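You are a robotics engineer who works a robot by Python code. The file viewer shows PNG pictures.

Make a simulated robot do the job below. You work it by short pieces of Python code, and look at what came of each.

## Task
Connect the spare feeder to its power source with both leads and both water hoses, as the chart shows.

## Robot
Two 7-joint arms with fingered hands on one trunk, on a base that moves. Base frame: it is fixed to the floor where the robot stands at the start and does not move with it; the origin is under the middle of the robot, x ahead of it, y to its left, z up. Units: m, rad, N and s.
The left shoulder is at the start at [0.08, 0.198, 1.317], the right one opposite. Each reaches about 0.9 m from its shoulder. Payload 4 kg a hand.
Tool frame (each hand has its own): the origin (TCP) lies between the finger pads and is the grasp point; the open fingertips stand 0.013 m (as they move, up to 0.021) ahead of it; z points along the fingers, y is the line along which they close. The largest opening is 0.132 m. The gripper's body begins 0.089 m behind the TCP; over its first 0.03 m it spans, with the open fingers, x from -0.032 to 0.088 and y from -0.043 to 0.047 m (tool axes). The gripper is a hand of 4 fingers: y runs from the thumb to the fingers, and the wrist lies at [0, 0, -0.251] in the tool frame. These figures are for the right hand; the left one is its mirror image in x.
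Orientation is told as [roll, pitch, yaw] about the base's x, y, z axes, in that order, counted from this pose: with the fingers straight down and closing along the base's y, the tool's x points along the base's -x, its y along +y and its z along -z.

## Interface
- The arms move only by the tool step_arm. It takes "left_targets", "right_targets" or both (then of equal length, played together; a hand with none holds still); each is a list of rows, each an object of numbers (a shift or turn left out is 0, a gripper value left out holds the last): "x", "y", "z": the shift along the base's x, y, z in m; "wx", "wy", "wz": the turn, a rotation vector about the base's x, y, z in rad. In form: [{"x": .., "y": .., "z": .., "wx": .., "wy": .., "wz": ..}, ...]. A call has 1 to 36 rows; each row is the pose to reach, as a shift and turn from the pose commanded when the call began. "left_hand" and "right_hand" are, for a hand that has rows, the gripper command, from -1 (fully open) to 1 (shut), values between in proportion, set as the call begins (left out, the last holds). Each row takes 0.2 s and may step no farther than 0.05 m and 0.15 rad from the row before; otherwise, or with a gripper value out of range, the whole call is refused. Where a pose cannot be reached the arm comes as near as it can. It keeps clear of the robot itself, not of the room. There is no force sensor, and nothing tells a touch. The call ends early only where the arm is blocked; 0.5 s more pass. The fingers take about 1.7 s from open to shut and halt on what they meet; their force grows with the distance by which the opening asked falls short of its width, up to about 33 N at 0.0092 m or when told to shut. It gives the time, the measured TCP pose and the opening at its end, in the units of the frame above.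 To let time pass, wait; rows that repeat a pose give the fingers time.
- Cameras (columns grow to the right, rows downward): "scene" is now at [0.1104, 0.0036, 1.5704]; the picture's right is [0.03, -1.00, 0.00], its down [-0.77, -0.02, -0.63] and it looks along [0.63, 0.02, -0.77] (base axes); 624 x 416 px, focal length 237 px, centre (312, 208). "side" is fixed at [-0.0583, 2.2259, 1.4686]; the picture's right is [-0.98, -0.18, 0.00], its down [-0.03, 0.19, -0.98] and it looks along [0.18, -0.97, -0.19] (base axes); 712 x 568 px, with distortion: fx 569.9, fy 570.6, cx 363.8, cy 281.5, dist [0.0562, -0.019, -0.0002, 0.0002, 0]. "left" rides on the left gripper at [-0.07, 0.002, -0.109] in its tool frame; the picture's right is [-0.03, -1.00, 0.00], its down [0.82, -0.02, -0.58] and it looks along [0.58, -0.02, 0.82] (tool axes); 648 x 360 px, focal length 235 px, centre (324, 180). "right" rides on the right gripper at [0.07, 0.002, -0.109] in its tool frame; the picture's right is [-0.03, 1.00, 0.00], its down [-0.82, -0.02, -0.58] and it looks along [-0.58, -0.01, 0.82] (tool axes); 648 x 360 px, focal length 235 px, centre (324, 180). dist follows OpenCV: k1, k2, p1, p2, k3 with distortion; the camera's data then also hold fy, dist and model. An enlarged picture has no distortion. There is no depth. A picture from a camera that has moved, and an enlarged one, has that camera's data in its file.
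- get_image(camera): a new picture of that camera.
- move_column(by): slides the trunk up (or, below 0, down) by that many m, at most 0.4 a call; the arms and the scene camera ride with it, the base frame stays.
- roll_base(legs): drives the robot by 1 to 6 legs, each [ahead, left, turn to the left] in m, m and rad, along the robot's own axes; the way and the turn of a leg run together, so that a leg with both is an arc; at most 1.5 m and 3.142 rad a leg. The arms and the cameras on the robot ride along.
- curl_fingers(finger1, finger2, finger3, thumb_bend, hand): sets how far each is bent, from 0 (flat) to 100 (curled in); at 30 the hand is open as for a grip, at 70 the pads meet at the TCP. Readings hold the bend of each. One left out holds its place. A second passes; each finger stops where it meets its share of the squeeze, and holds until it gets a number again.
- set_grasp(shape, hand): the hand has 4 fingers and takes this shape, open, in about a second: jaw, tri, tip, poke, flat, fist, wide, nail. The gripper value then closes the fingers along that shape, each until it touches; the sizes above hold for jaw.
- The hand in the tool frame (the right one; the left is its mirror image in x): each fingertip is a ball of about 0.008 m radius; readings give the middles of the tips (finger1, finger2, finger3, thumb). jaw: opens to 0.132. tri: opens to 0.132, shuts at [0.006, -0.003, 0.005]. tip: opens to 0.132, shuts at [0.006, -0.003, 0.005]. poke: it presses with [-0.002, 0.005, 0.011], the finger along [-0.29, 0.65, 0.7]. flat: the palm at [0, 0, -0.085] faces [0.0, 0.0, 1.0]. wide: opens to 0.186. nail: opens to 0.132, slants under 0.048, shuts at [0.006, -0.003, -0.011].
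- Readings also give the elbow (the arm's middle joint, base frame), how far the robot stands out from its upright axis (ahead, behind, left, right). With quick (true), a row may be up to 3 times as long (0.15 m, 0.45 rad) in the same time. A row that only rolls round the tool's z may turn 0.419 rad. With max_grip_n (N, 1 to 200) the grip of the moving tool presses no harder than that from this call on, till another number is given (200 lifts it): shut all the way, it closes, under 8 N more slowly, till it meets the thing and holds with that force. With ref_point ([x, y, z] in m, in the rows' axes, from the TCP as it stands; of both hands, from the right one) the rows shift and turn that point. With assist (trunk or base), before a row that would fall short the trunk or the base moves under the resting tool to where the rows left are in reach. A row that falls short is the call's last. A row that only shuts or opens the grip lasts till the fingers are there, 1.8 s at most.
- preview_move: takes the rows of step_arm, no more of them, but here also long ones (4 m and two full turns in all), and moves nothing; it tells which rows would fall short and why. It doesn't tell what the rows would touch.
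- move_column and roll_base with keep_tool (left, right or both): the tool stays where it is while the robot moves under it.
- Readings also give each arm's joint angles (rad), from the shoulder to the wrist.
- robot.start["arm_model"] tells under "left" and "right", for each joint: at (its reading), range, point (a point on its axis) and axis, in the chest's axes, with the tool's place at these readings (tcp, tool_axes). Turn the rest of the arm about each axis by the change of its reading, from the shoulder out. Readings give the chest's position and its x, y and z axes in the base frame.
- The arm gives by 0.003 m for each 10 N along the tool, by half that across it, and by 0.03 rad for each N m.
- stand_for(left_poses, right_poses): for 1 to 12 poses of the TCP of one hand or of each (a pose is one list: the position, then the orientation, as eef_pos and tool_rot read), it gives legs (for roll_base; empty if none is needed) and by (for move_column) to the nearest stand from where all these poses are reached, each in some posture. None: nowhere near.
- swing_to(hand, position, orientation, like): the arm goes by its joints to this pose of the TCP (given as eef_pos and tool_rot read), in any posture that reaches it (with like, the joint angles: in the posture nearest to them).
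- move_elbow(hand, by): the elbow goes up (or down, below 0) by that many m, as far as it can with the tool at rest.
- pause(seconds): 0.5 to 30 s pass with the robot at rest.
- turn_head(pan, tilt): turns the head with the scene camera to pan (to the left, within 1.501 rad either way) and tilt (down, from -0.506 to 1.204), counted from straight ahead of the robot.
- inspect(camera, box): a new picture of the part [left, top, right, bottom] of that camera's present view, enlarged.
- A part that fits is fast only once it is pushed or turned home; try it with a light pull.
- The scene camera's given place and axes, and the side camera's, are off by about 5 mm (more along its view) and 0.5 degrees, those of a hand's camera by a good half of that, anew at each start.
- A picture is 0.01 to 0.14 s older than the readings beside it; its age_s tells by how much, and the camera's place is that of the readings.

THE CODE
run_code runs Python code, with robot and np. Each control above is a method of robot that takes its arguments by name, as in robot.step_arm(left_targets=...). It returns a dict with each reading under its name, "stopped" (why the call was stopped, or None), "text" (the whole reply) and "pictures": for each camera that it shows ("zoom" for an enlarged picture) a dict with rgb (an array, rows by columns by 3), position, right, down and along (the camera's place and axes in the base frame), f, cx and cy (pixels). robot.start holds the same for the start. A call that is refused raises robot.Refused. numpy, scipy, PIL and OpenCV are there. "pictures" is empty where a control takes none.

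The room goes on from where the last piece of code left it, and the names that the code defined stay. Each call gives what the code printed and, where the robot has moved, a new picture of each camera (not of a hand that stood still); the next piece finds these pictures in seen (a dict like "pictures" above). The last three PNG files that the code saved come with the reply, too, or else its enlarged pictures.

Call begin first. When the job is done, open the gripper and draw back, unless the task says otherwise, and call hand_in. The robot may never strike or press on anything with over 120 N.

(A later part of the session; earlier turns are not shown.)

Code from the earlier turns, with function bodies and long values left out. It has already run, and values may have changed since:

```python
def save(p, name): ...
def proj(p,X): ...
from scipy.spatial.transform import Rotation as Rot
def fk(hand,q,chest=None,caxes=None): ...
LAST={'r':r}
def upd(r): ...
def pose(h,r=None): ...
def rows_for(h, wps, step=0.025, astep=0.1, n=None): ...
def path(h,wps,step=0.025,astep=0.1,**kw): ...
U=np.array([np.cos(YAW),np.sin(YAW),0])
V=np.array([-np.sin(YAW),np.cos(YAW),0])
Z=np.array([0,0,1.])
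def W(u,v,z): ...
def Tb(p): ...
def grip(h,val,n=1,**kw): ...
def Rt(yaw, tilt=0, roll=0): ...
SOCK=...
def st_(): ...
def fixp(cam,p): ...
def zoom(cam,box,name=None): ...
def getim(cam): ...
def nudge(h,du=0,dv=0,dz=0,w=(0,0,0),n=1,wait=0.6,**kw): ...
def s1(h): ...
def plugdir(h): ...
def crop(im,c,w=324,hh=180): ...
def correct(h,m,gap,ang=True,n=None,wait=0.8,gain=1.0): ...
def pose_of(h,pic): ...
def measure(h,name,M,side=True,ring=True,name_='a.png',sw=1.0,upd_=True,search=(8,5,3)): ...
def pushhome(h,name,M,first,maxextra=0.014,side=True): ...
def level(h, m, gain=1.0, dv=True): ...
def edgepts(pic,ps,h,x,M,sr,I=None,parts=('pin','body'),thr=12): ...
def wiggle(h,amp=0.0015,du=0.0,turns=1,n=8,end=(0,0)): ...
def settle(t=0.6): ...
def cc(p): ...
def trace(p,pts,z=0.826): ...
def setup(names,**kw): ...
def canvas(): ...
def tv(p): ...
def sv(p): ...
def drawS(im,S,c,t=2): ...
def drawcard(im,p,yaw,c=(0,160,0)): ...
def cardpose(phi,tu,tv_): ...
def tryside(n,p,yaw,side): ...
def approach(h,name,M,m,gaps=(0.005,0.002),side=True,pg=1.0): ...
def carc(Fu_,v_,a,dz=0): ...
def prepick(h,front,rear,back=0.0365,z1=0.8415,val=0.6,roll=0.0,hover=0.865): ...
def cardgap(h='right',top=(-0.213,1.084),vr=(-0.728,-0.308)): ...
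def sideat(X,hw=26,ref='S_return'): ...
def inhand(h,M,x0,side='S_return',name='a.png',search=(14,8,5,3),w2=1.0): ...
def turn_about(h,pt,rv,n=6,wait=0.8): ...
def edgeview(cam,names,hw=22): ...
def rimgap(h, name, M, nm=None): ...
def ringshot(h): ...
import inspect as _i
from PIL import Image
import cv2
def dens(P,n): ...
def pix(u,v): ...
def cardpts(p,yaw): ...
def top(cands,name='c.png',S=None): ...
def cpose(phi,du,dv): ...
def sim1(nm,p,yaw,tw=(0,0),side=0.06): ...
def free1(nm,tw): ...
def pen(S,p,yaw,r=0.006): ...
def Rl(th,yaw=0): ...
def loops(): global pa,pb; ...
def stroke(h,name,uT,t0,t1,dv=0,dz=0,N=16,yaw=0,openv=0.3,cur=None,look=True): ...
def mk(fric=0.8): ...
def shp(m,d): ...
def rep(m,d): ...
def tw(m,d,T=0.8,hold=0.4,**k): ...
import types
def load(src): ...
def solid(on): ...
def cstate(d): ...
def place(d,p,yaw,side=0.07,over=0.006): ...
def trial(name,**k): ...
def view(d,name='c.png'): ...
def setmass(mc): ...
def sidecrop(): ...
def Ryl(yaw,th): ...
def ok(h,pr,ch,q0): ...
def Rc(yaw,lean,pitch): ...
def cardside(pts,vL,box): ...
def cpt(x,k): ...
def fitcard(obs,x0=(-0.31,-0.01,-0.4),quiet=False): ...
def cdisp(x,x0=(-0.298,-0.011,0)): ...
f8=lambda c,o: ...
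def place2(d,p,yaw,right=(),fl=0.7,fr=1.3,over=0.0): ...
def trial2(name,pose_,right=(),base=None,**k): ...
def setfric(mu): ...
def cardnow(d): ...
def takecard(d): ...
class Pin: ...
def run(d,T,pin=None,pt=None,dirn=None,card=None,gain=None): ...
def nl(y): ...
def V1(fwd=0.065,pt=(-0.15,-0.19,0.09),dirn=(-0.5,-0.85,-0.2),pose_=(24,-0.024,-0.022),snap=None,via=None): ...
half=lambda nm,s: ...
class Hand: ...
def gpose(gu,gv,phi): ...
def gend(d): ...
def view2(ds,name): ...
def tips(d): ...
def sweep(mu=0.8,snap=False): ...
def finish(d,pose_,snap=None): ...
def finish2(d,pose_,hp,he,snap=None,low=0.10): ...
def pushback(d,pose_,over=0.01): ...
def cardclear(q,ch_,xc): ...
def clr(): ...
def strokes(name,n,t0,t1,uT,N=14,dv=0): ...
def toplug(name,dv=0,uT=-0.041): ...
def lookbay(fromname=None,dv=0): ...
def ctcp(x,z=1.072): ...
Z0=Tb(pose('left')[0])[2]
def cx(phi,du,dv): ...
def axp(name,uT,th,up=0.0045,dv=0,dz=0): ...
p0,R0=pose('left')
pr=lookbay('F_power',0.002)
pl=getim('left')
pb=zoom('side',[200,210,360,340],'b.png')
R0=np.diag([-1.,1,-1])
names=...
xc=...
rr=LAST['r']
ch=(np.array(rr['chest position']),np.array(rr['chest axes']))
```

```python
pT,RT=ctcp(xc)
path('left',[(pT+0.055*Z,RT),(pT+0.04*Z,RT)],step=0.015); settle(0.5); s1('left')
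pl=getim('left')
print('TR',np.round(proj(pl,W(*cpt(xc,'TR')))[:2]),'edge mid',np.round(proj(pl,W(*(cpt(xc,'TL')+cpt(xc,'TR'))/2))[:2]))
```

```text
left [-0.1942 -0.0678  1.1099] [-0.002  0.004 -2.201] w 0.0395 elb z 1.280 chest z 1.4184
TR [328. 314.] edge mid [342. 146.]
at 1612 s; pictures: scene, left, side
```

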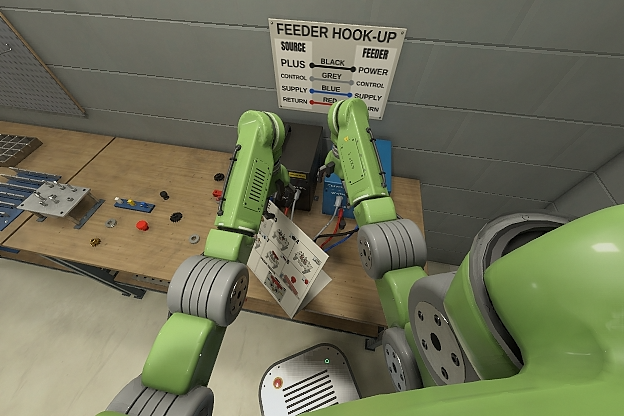

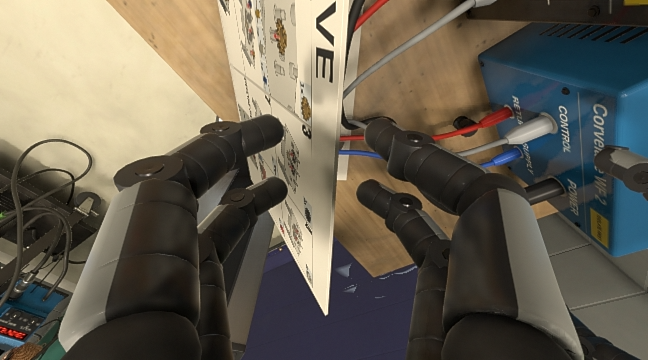

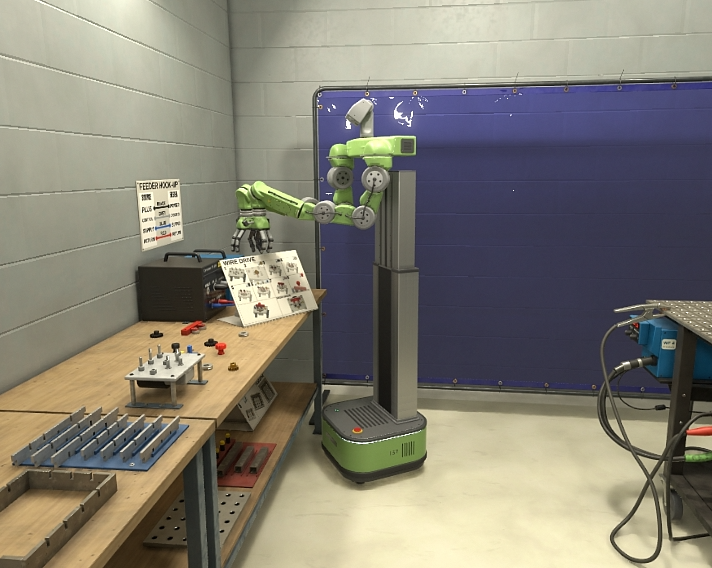

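```python
def reseat(xg,over=0.012):
    global Z0
    pT,RT=ctcp(xc)
    path('left',[(pT,RT)],step=0.01); settle(0.5); grip('left',1.0,max_grip_n=20); s1('left'); Z0=Tb(pose('left')[0])[2]
    lg=np.array([-np.sin(xg[2]),np.cos(xg[2]),0])
    path('left',[ctcp(xg+over*lg,Z0+0.0012)],step=0.004,astep=0.02); settle(0.6); s1('left')
    path('left',[ctcp(xg,Z0+0.0005)],step=0.004,astep=0.02); settle(0.3)
    path('left',[ctcp(xg,Z0-0.002)],step=0.004); settle(0.6); s1('left')
def letgo():
    global pr,pb
    B0=robot.inspect(camera='side',box=[200,210,360,340])['pictures']['zoom']['rgb'].copy()
    grip('left',0.4); settle(2.0); s1('left')
    pr=zoom('right',[230,100,450,260],'a.png'); pb=zoom('side',[200,210,360,340],'b.png')
    Image.fromarray(np.dstack([B0.mean(2),pb['rgb'].mean(2),pb['rgb'].mean(2)]).astype(np.uint8)).save('c.png')
reseat(cx(24,-0.021,-0.022)); letgo()
```

```text
left [-0.1932 -0.0666  1.0741] [-0.007  0.009 -2.199] w 0.0026 elb z 1.256 chest z 1.4198
left [-0.1725 -0.0403  1.0742] [-0.009  0.011 -2.007] w 0.003 elb z 1.261 chest z 1.4198
left [-0.178  -0.0526  1.074 ] [ 0.     0.    -1.985] w 0.0032 elb z 1.257 chest z 1.4198
left [-0.1772 -0.0524  1.0741] [ 0.016 -0.02  -1.974] w 0.041 elb z 1.253 chest z 1.4198
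at 1625 s; pictures: scene, left, side, a.png, b.png, c.png
```

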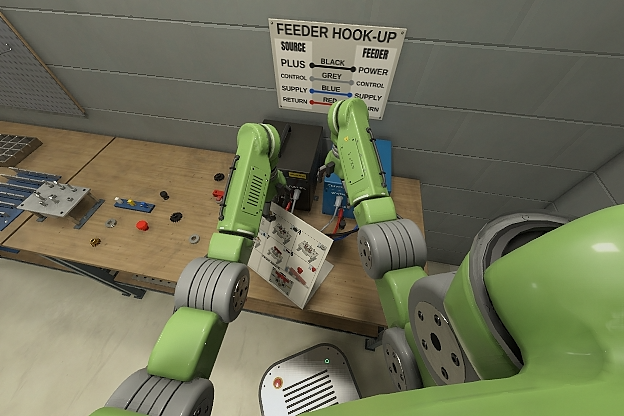

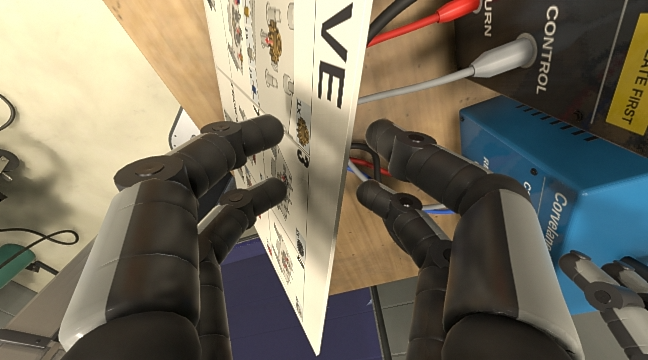

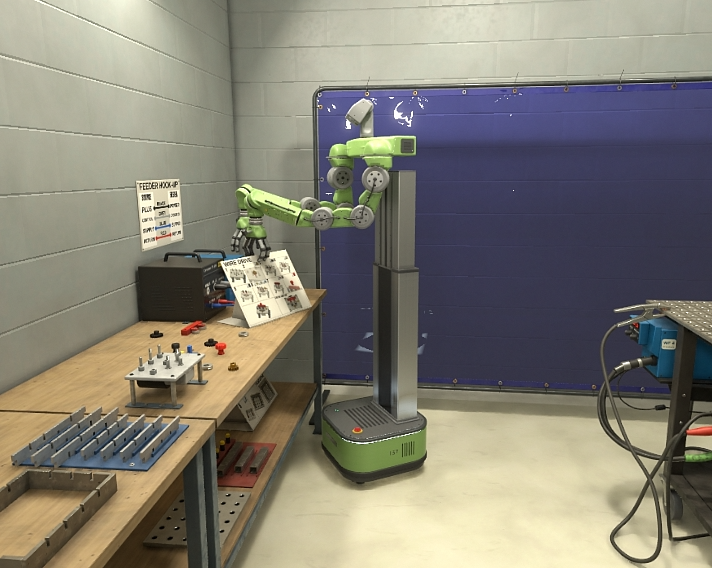

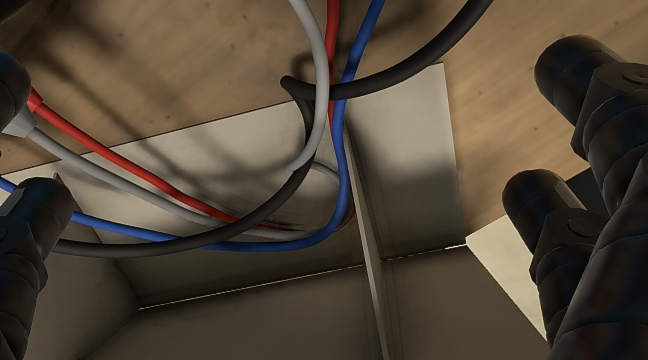

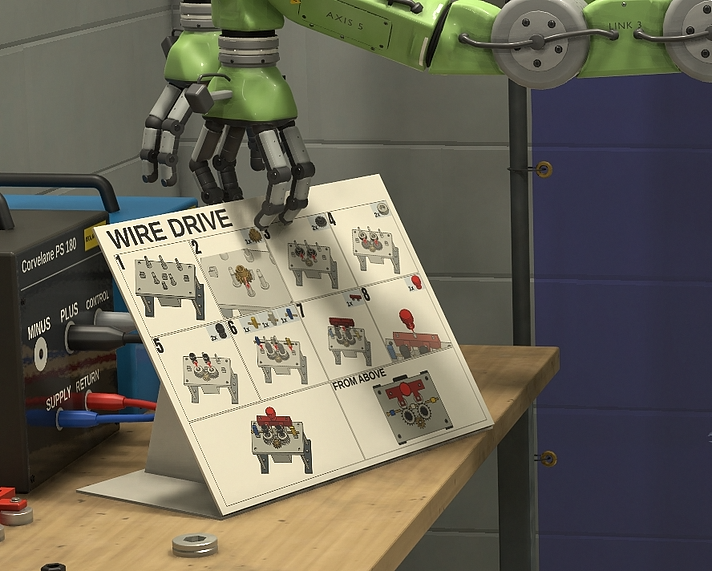

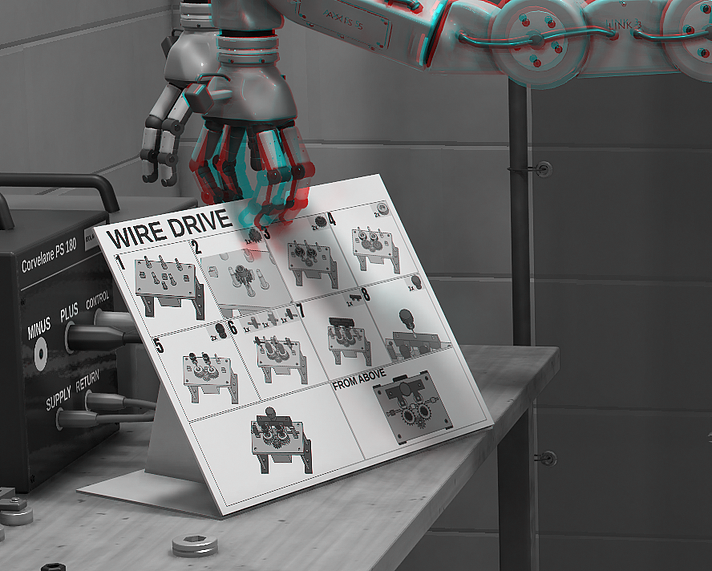

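```python
B0=pb['rgb'].copy()
pL,RL_=pose('left'); nn=U*np.cos(np.radians(-24))+V*np.sin(np.radians(-24))
RLv=Rt(np.radians(90-24))
path('left',[(pL+0.012*Z,RLv),(pL+0.045*Z+0.006*nn,RLv)],step=0.006); settle(2.0); s1('left')
pr=zoom('right',[230,100,450,260],'a.png'); pb=zoom('side',[200,210,360,340],'b.png')
Image.fromarray(np.dstack([B0.mean(2),pb['rgb'].mean(2),pb['rgb'].mean(2)]).astype(np.uint8)).save('c.png')
```

```text
left [-0.1725 -0.0559  1.1185] [-0.001  0.002 -1.994] w 0.041 elb z 1.286 chest z 1.4198
at 1630 s; pictures: scene, left, side, a.png, b.png, c.png
```

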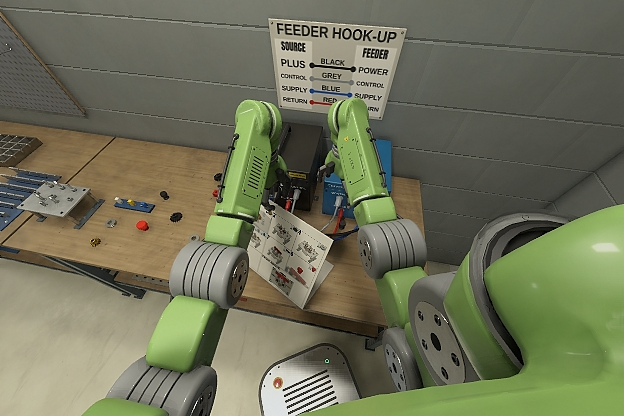

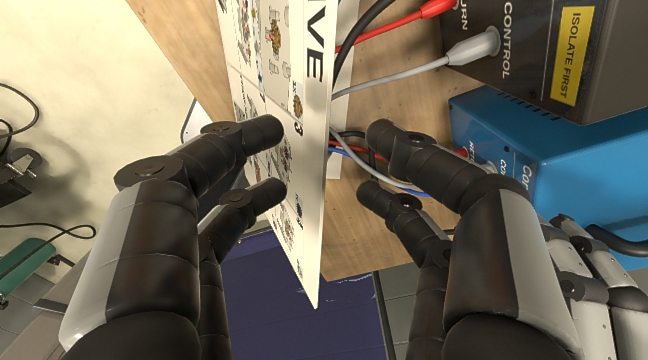

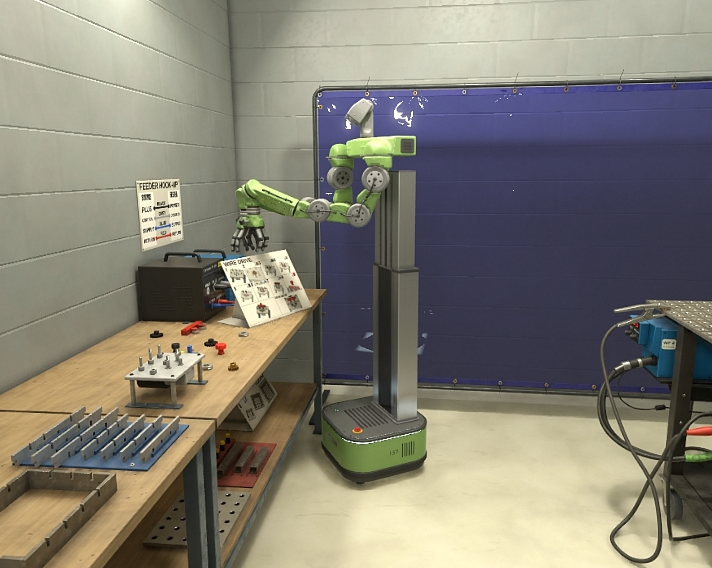

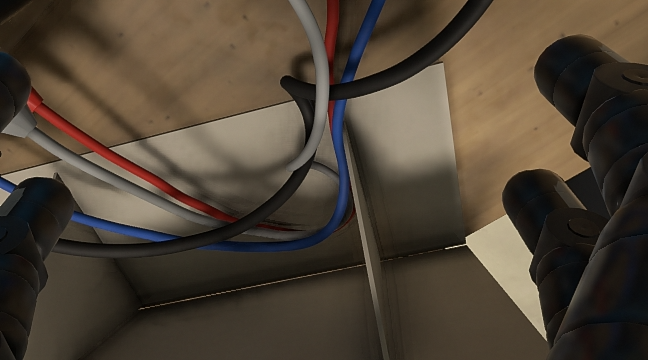

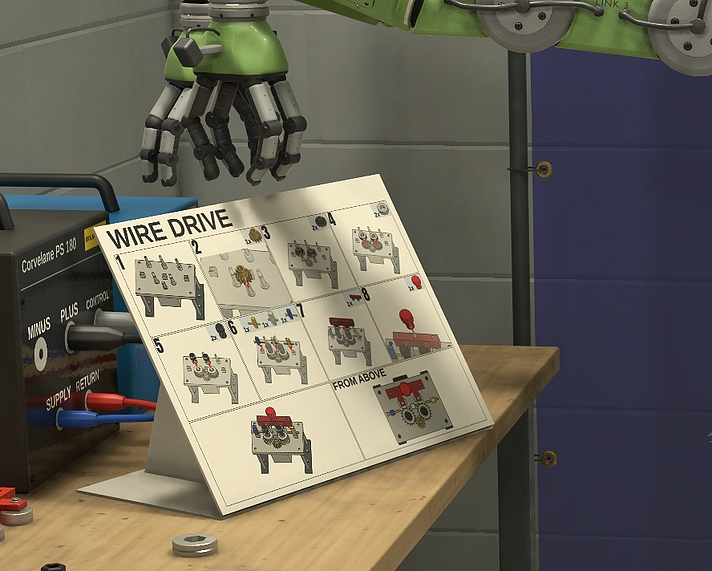

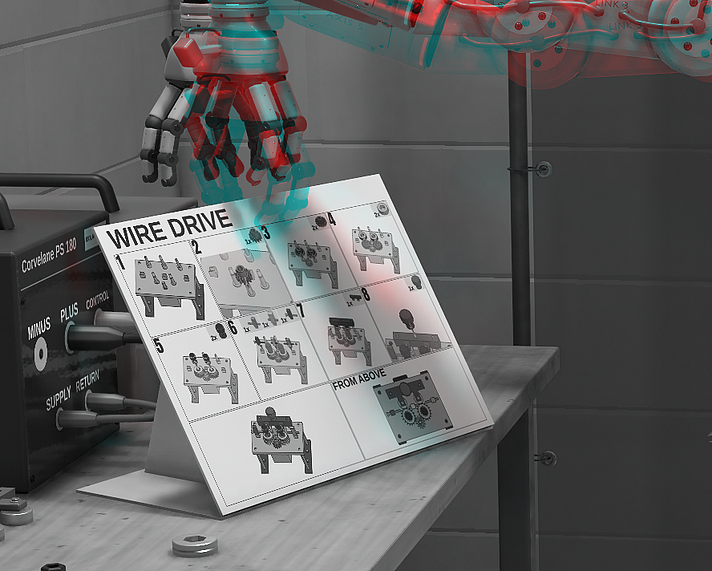

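```python
xc=fitcard([(pb,0.0075,dict(FL=(223,517),FR=(493,427),TL=(94,227),TR=(379,174),RL=(76,491))),(pr,0,dict(RR=(443,62)))])
print(cdisp(xc))
B0=pb['rgb'].copy(); A0=pr['rgb'].copy()
upd(robot.pause(seconds=30))
pr=zoom('right',[230,100,450,260],'a.png'); pb=zoom('side',[200,210,360,340],'b.png')
Image.fromarray(np.dstack([A0.mean(2),pr['rgb'].mean(2),pr['rgb'].mean(2)]).astype(np.uint8)).save('a.png')
Image.fromarray(np.dstack([B0.mean(2),pb['rgb'].mean(2),pb['rgb'].mean(2)]).astype(np.uint8)).save('b.png')
def shift(A,B,box):
    a=A[box[1]:box[3],box[0]:box[2]].mean(2).astype(np.float32); b=B[box[1]:box[3],box[0]:box[2]].mean(2).astype(np.float32)
    return np.round(cv2.phaseCorrelate(a,b,cv2.createHanningWindow(a.shape[::-1],cv2.CV_32F))[0],2)
print('card shift px (1 px = 0.9 mm)',shift(B0,pb['rgb'],(180,250,400,430)))
```

```text
front centre [-0.3068  0.0073] yaw -25.6 rms mm 1.4
{0: ([-0.009, 0.018], 0.02), 0.075: ([-0.016, -0.014], 0.021), 0.099: ([-0.019, -0.024], 0.031)}
card shift px (1 px = 0.9 mm) [ 0.5  -0.01]
at 1660 s; pictures: scene, side, a.png, b.png
```

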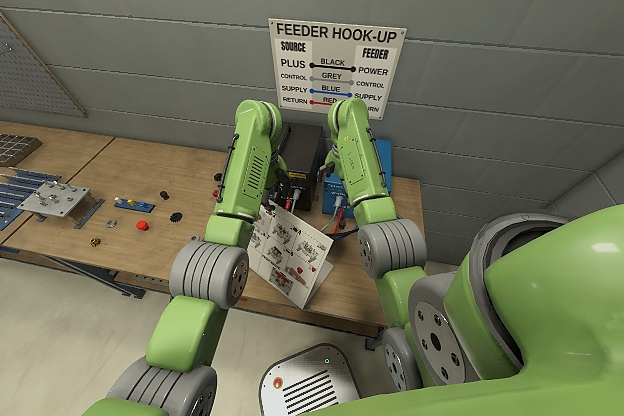

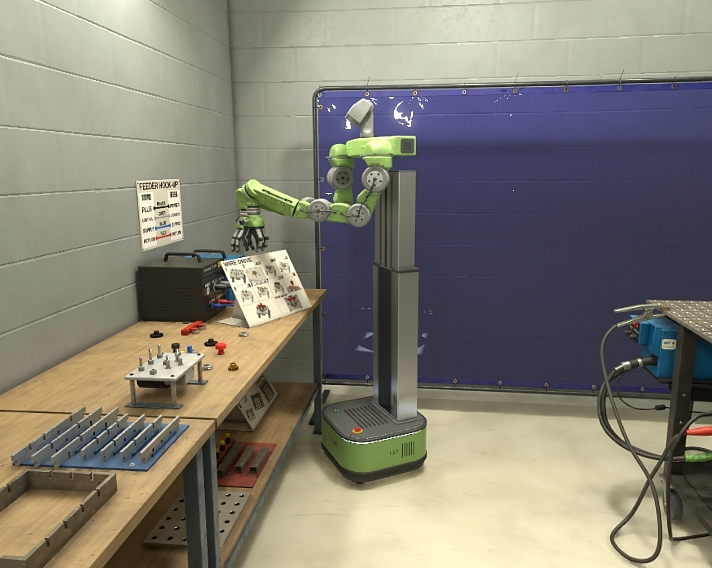

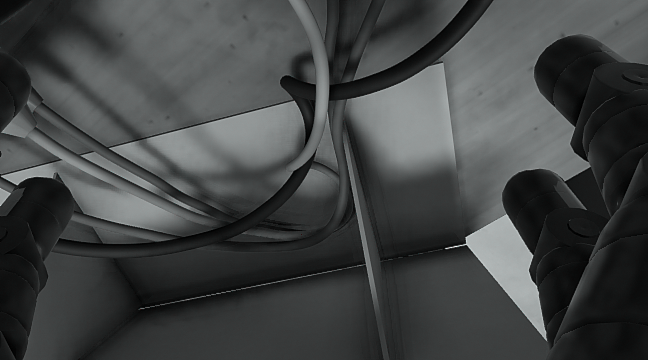

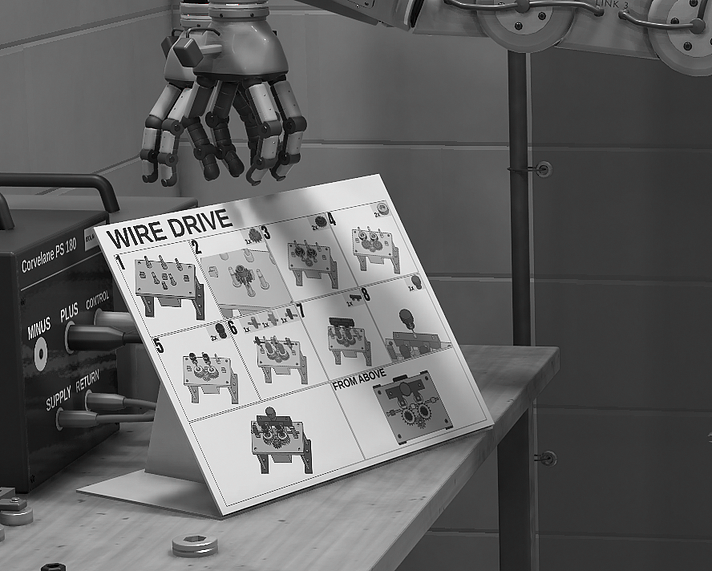

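```python
path('left',[(W(-0.175,-0.055,1.17),RLv),(W(-0.19,0.12,1.19),Rt(np.radians(80)))],step=0.02); settle(0.3); s1('left')
grip('right',-0.5)
path('right',[(W(-0.07,-0.26,1.15),Rt(np.radians(120))),(W(-0.03,-0.42,1.15),Rt(np.pi/2)),(W(-0.008,-0.44,1.14),Rt(np.pi/2))],step=0.02); settle(0.6); s1('right')
print(Tb(getim('right')['position']))
edgeview('right',['F_power','F_control','F_supply','F_return'])
```

```text
left [-0.1903  0.1181  1.1905] [ 0.004 -0.007 -1.747] w 0.041 elb z 1.350 chest z 1.4284
right [-0.0071 -0.4382  1.1417] [0.008 0.005 1.577] w 0.0949 elb z 1.310 chest z 1.4259
[-0.0051 -0.5111  1.2481]
camera [-0.0051 -0.5111  1.2481]
at 1669 s; pictures: scene, right, left, side, 2301_zoom.png, 2302_zoom.png, 2303_zoom.png
```

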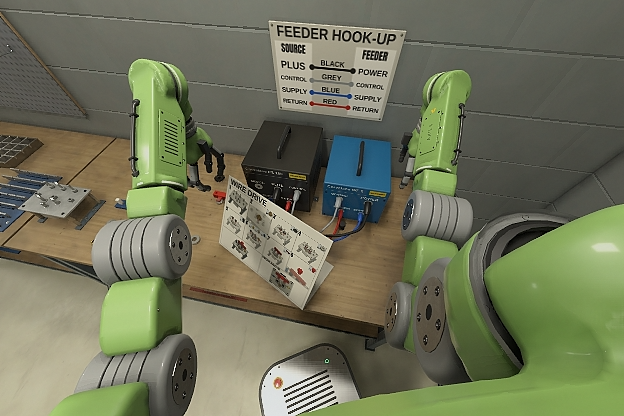

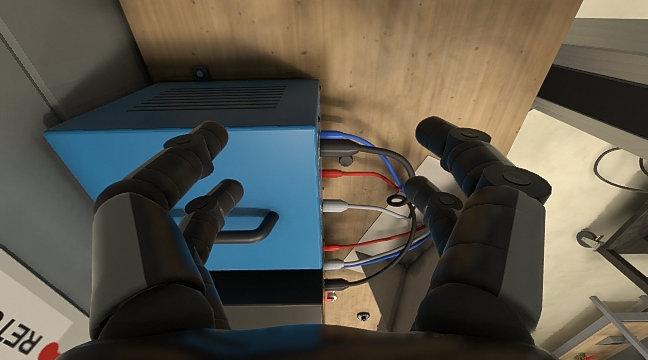

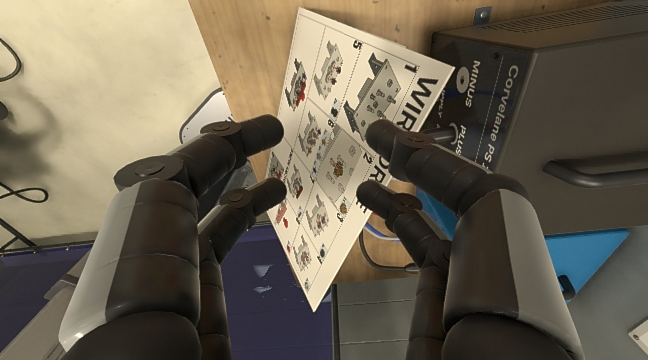

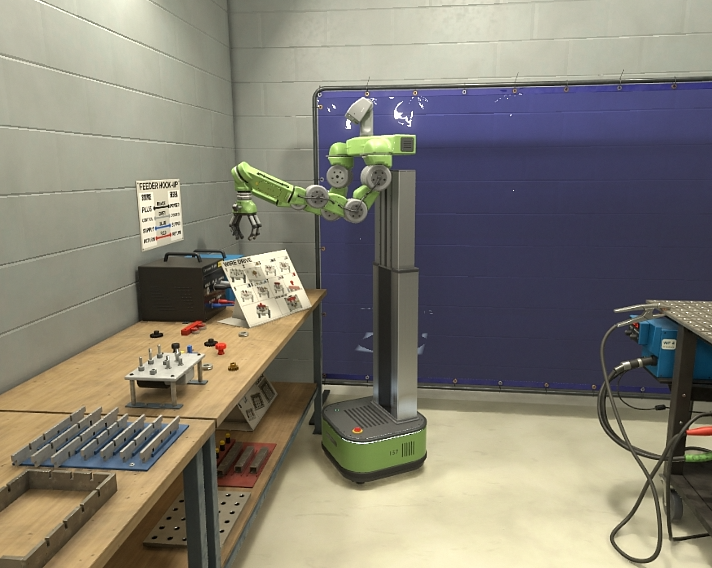

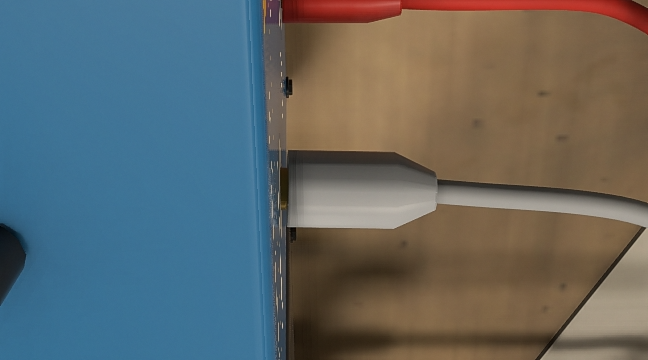

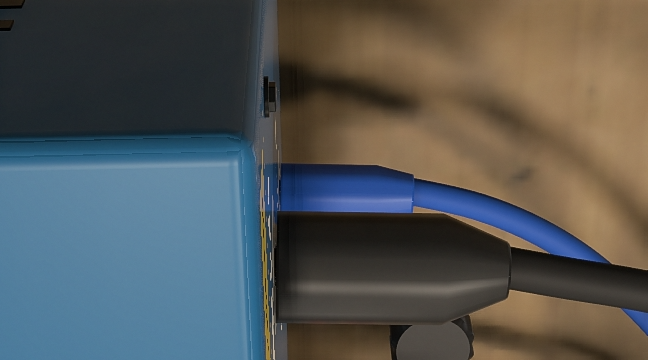

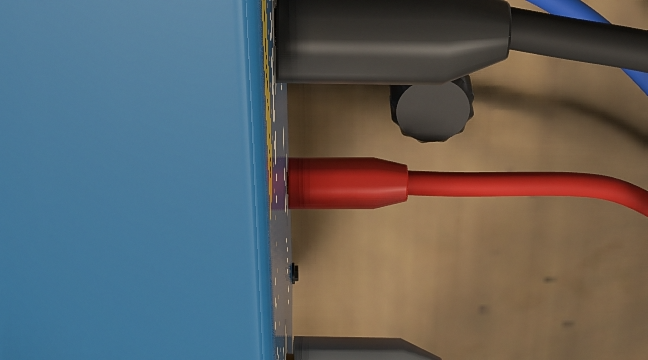

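```python
def plugzoom(cam,name,L,hw=26):
    p=getim(cam); c=proj(p,W(-L/2,*SOCK[name]))
    z=robot.inspect(camera=cam,box=[int(c[0]-hw),int(c[1]-hw*0.56),int(c[0]+hw),int(c[1]+hw*0.56)])['pictures']['zoom']; z=fixp(z) if False else z
    return z
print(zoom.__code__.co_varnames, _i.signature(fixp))
pG=zoom('right',[305,190,355,220],'a.png')
pK=zoom('right',[305,130,365,165],'b.png')
for nm,P_,L in [('F_control',pG,0.0423),('F_power',pK,0.0565)]:
    print(nm,'panel',np.round(proj(P_,W(0,*SOCK[nm]))[:2]),'tail if flush',np.round(proj(P_,W(-L,*SOCK[nm]))[:2]))
```

```text
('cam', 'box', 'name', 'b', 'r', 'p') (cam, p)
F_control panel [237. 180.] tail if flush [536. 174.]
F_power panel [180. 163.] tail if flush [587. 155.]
at 1669 s; pictures: a.png, b.png
```

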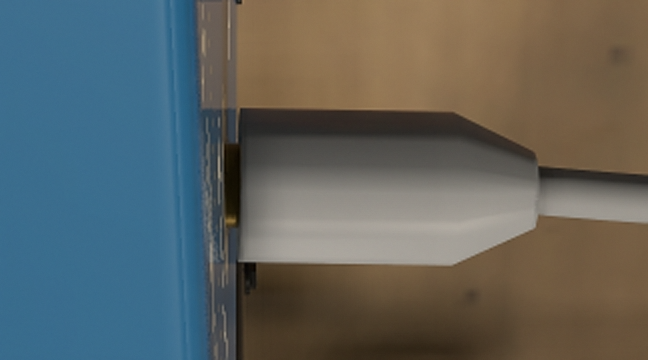

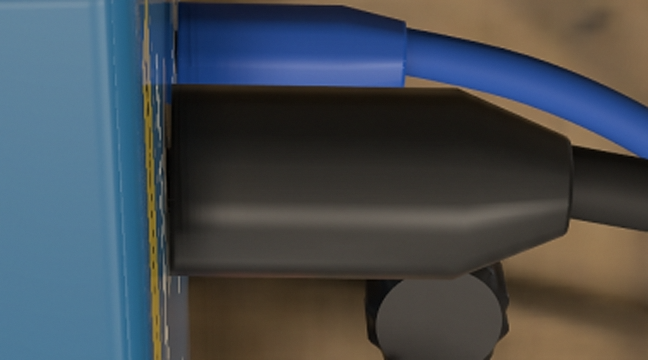

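```python
grip('right',0.3)
path('right',[(W(-0.07,-0.40,1.14),Rt(np.radians(60))),(W(-0.075,-0.26,1.10),Rl(10)),(axp('F_control',-0.05,10,0.07),Rl(10)),(axp('F_control',-0.044,10,0.03),Rl(10))],step=0.02,astep=0.12); settle(0.4); s1('right'); clr()
path('right',[(axp('F_control',-0.044,10,0.004),Rl(10))],step=0.008); settle(0.6); s1('right'); clr()
p1=zoom('right',[220,80,440,260],'b.png')
```

```text
right [-0.0436 -0.2519  0.9766] [ 0.166 -0.001 -0.002] w 0.0459 elb z 1.182 chest z 1.4287
   card clearance [0.13  0.13  0.219 0.201]
right [-0.0435 -0.2444  0.9528] [ 0.175  0.005 -0.002] w 0.0459 elb z 1.174 chest z 1.4287
   card clearance [0.12 0.12 0.21 0.2 ]
at 1678 s; pictures: scene, right, side, b.png
```

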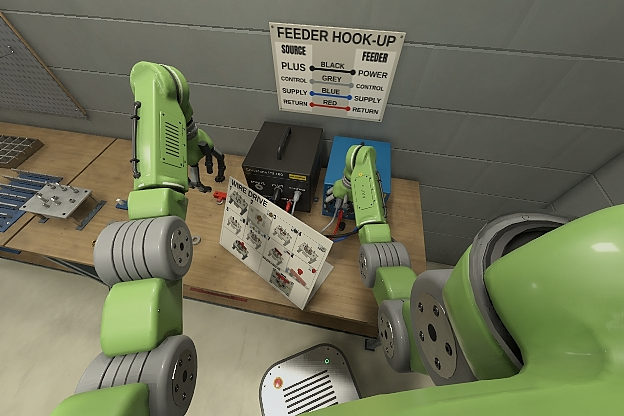

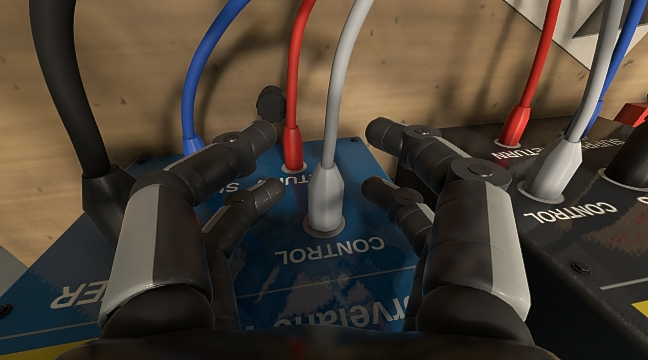

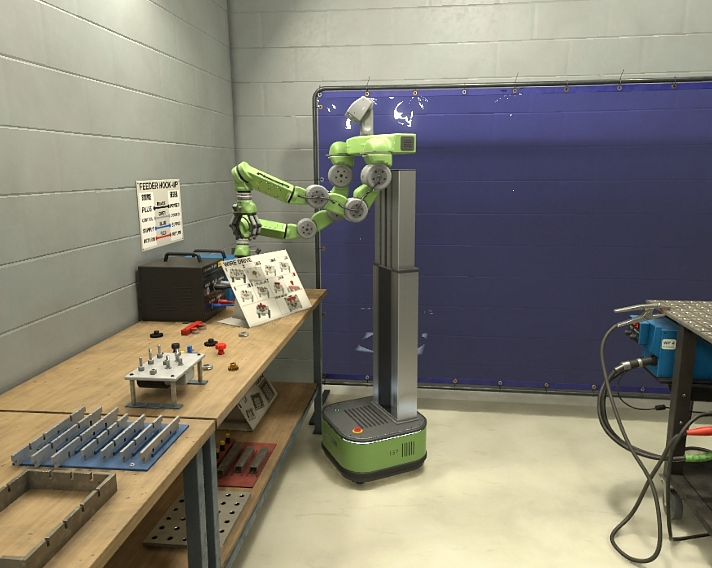

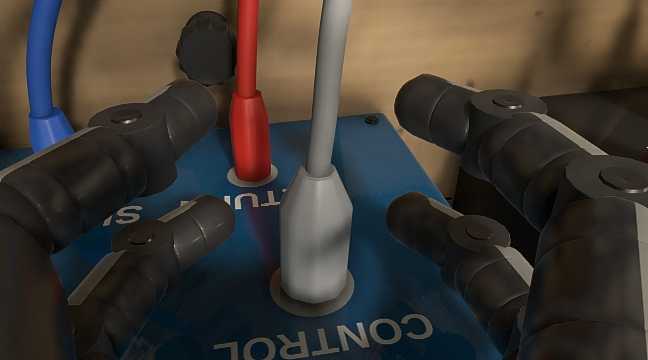

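```python
grip('right',1.0,max_grip_n=22); s1('right')
ims=[robot.inspect(camera='right',box=[270,170,380,260])['pictures']['zoom']['rgb']]
for i in range(4):
    nudge('right',du=0.0017); s1('right')
    ims.append(robot.inspect(camera='right',box=[270,170,380,260])['pictures']['zoom']['rgb'])
Image.fromarray(np.hstack([cv2.resize(a[:,150:500],(300,310)) for a in ims])).save('c.png')
```

```text
right [-0.0454 -0.2439  0.9521] [ 0.17   0.009 -0.004] w 0.0023 elb z 1.176 chest z 1.4287
right [-0.0453 -0.2438  0.9523] [ 0.172  0.011 -0.004] w 0.0023 elb z 1.177 chest z 1.4292
right [-0.0452 -0.2437  0.9522] [ 0.172  0.011 -0.004] w 0.0023 elb z 1.178 chest z 1.431
right [-0.045  -0.2437  0.9522] [ 0.173  0.011 -0.003] w 0.0023 elb z 1.178 chest z 1.4288
right [-0.0429 -0.2441  0.9525] [ 0.172  0.015 -0.007] w 0.0025 elb z 1.179 chest z 1.4292
at 1684 s; pictures: scene, right, side, c.png
```

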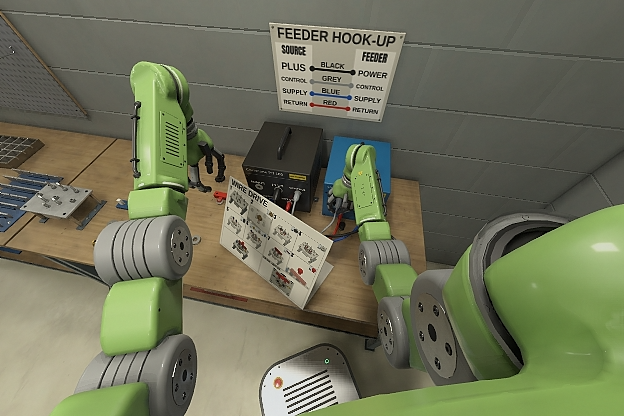

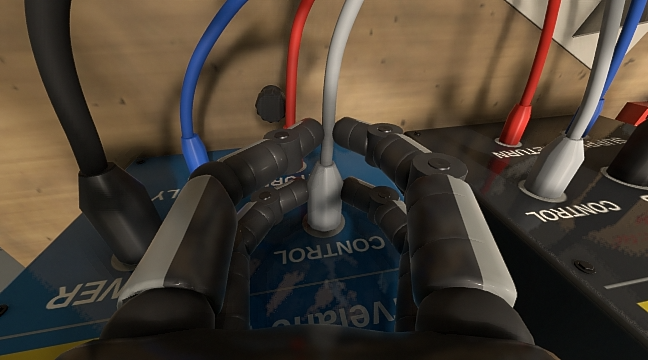

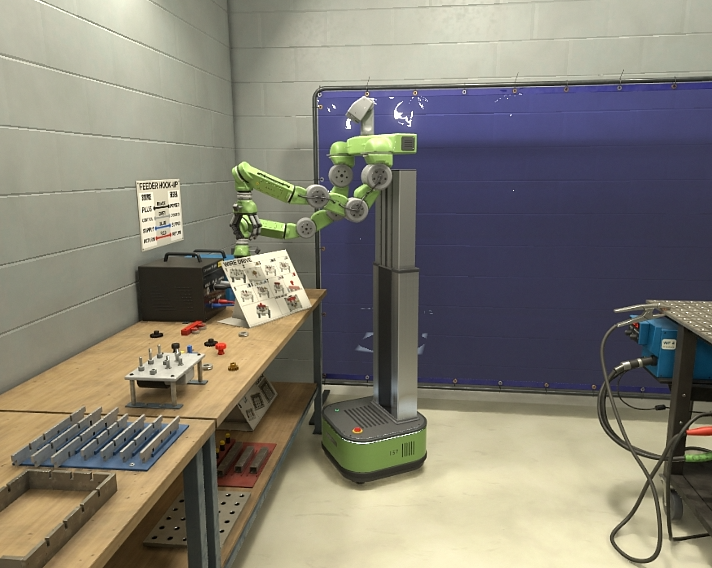

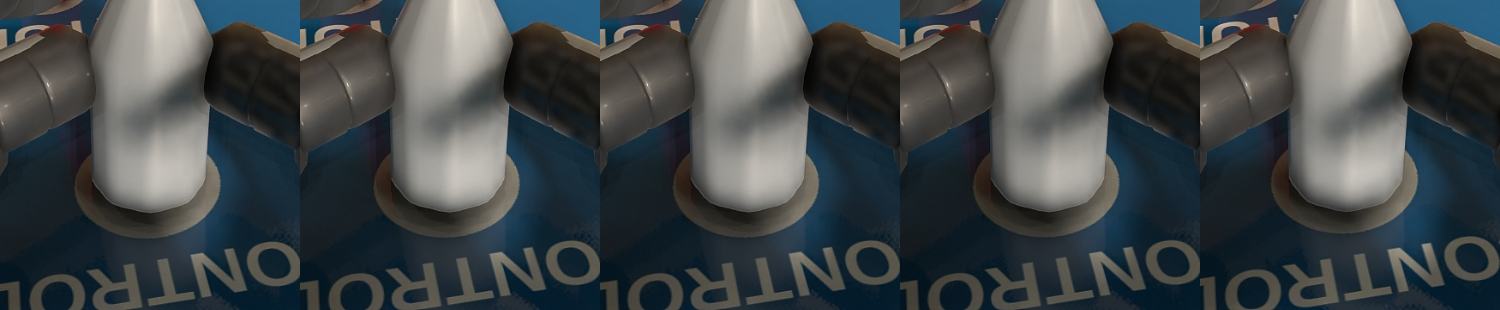

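```python
ims=[]
for i in range(4):
    nudge('right',du=0.0015); s1('right')
    ims.append(robot.inspect(camera='right',box=[270,170,380,260])['pictures']['zoom']['rgb'])
    if Tb(pose('right')[0])[0]>-0.0385: break
Image.fromarray(np.hstack([cv2.resize(a[:,150:500],(350,360)) for a in ims])).save('c.png')
```

```text
right [-0.0428 -0.2439  0.9526] [ 0.172  0.015 -0.007] w 0.0025 elb z 1.176 chest z 1.4292
right [-0.0417 -0.2429  0.9529] [ 0.172  0.016 -0.007] w 0.0025 elb z 1.180 chest z 1.4294
right [-0.0415 -0.243   0.953 ] [ 0.176  0.013 -0.008] w 0.0025 elb z 1.178 chest z 1.4294
right [-0.0413 -0.2429  0.9529] [ 0.176  0.015 -0.008] w 0.0025 elb z 1.179 chest z 1.4297
at 1689 s; pictures: scene, side, c.png
```

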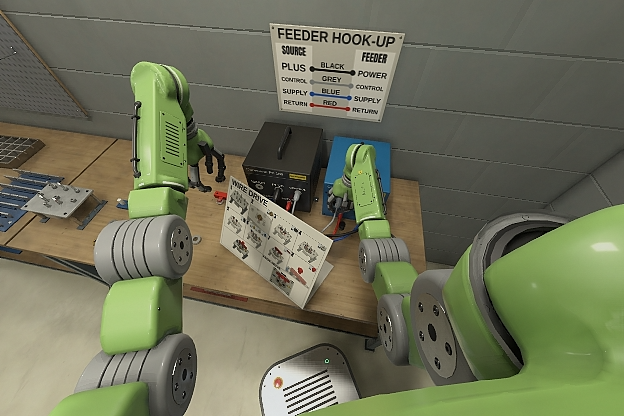

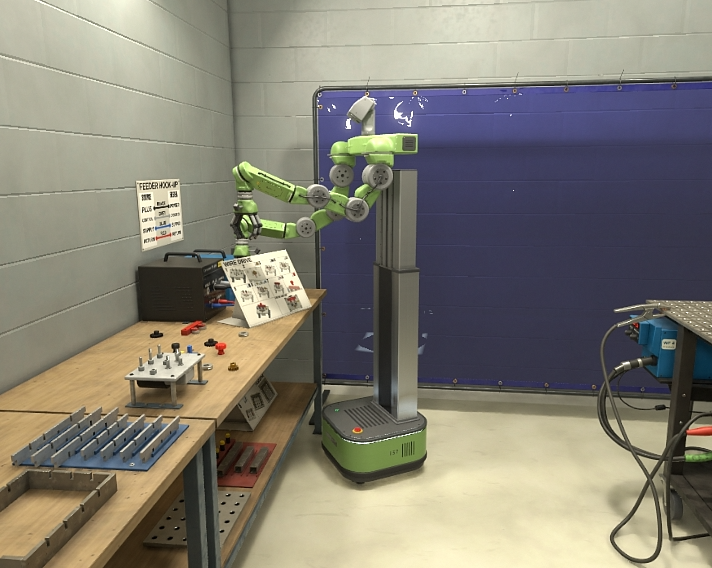

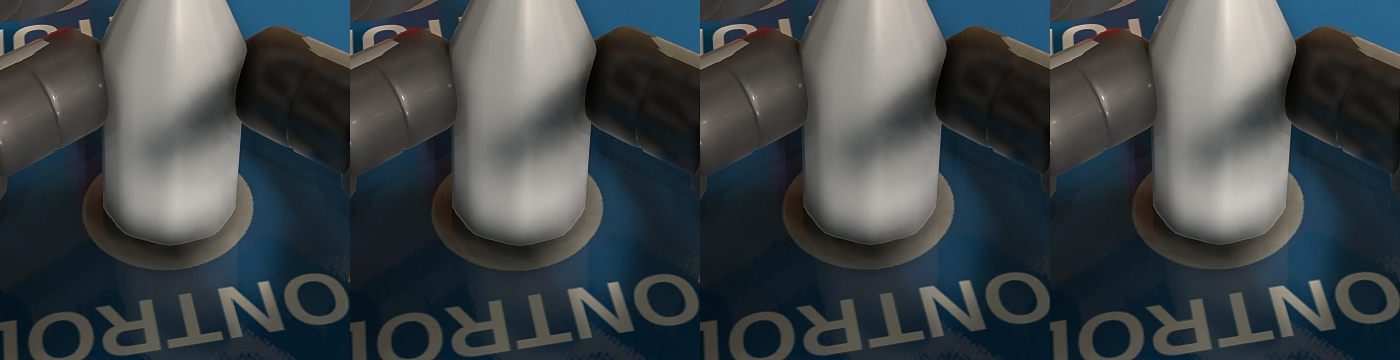

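```python
print(LAST['r']['text'])
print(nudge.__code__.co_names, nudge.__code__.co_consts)
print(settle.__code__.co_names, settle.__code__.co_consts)
print(robot.preview_move(right_targets=[{'x':0.0}])['text'])
```

```text
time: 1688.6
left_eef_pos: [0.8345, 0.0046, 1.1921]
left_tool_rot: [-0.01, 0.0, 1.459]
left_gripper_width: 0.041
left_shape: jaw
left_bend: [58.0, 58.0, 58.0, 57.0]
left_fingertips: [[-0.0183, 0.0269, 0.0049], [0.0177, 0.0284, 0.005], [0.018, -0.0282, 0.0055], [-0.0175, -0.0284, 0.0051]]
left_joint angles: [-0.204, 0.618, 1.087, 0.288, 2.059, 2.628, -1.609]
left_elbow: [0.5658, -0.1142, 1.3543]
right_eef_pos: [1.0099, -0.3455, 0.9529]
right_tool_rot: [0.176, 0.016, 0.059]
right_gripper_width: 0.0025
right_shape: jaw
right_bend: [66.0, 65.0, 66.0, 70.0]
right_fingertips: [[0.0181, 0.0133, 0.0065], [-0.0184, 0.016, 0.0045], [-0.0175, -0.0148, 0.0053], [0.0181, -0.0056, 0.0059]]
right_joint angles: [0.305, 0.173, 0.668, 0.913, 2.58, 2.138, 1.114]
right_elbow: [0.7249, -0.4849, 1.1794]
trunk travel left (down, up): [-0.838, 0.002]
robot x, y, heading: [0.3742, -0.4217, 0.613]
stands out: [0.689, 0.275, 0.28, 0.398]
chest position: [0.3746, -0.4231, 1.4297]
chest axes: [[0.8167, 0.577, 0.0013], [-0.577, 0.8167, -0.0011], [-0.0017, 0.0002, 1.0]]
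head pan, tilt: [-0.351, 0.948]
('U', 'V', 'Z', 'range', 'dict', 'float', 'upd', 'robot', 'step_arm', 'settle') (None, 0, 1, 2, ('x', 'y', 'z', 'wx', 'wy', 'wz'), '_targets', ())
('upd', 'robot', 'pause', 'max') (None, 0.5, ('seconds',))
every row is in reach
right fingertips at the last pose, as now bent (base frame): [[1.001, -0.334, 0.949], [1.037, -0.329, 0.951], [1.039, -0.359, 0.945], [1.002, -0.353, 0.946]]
at 1689 s; pictures: scene, side
```

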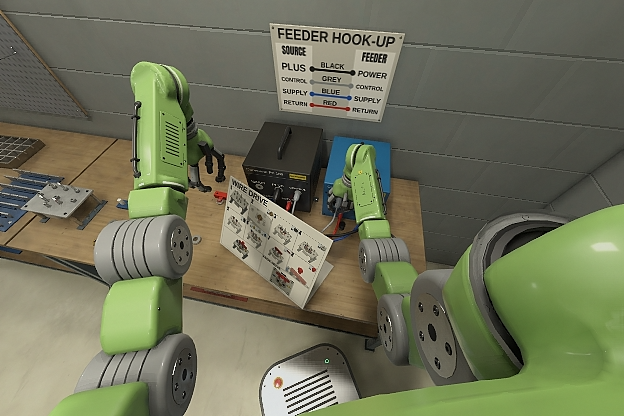

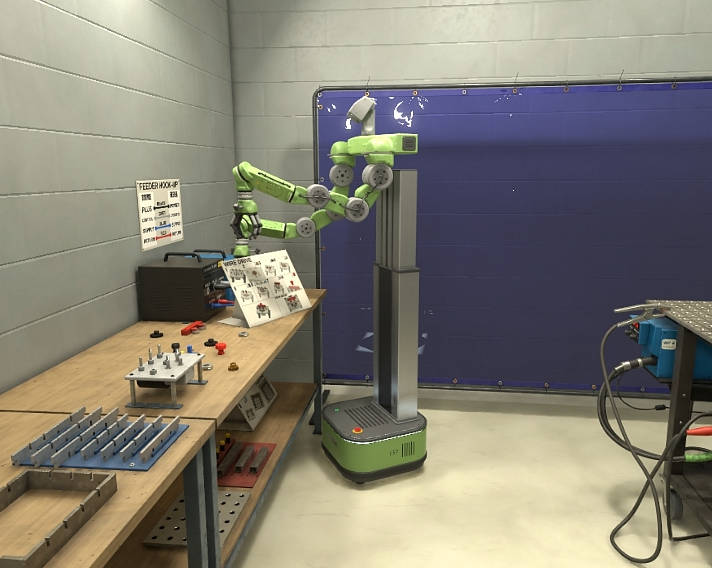

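```python
nudge('right',du=-0.0035); s1('right')
nudge('right',du=-0.003); s1('right')
grip('right',0.3); settle(0.5); s1('right')
p1=zoom('right',[220,80,440,260],'c.png')
path('right',[(axp('F_control',-0.046,10,0.02),Rl(10)),(axp('F_control',-0.052,10,0.07),Rl(10)),(W(-0.075,-0.27,1.11),Rl(5)),(W(-0.07,-0.40,1.15),Rt(np.radians(60)))],step=0.02,astep=0.12)
grip('right',-0.5)
path('right',[(W(-0.008,-0.44,1.14),Rt(np.pi/2))],step=0.02); settle(0.6); s1('right')
def zplug(nm,L,name,cam='right',hw=27):
    c=proj(getim(cam),W(-L/2,*SOCK[nm])); return zoom(cam,[c[0]-hw,c[1]-hw*0.56,c[0]+hw,c[1]+hw*0.56],name)
pG=zplug('F_control',0.042,'a.png'); pK=zplug('F_power',0.056,'b.png',hw=32)
```

```text
right [-0.0416 -0.2431  0.9531] [ 0.176  0.013 -0.008] w 0.0025 elb z 1.177 chest z 1.4295
right [-0.0418 -0.2432  0.9531] [ 0.177  0.009 -0.005] w 0.0025 elb z 1.175 chest z 1.4295
right [-0.0381 -0.2458  0.9522] [ 0.175  0.002 -0.004] w 0.047 elb z 1.174 chest z 1.4292
right [-0.0078 -0.4427  1.1402] [ 0.004 -0.001  1.58 ] w 0.0969 elb z 1.305 chest z 1.4248
at 1701 s; pictures: scene, right, left, side, c.png, a.png, b.png
```

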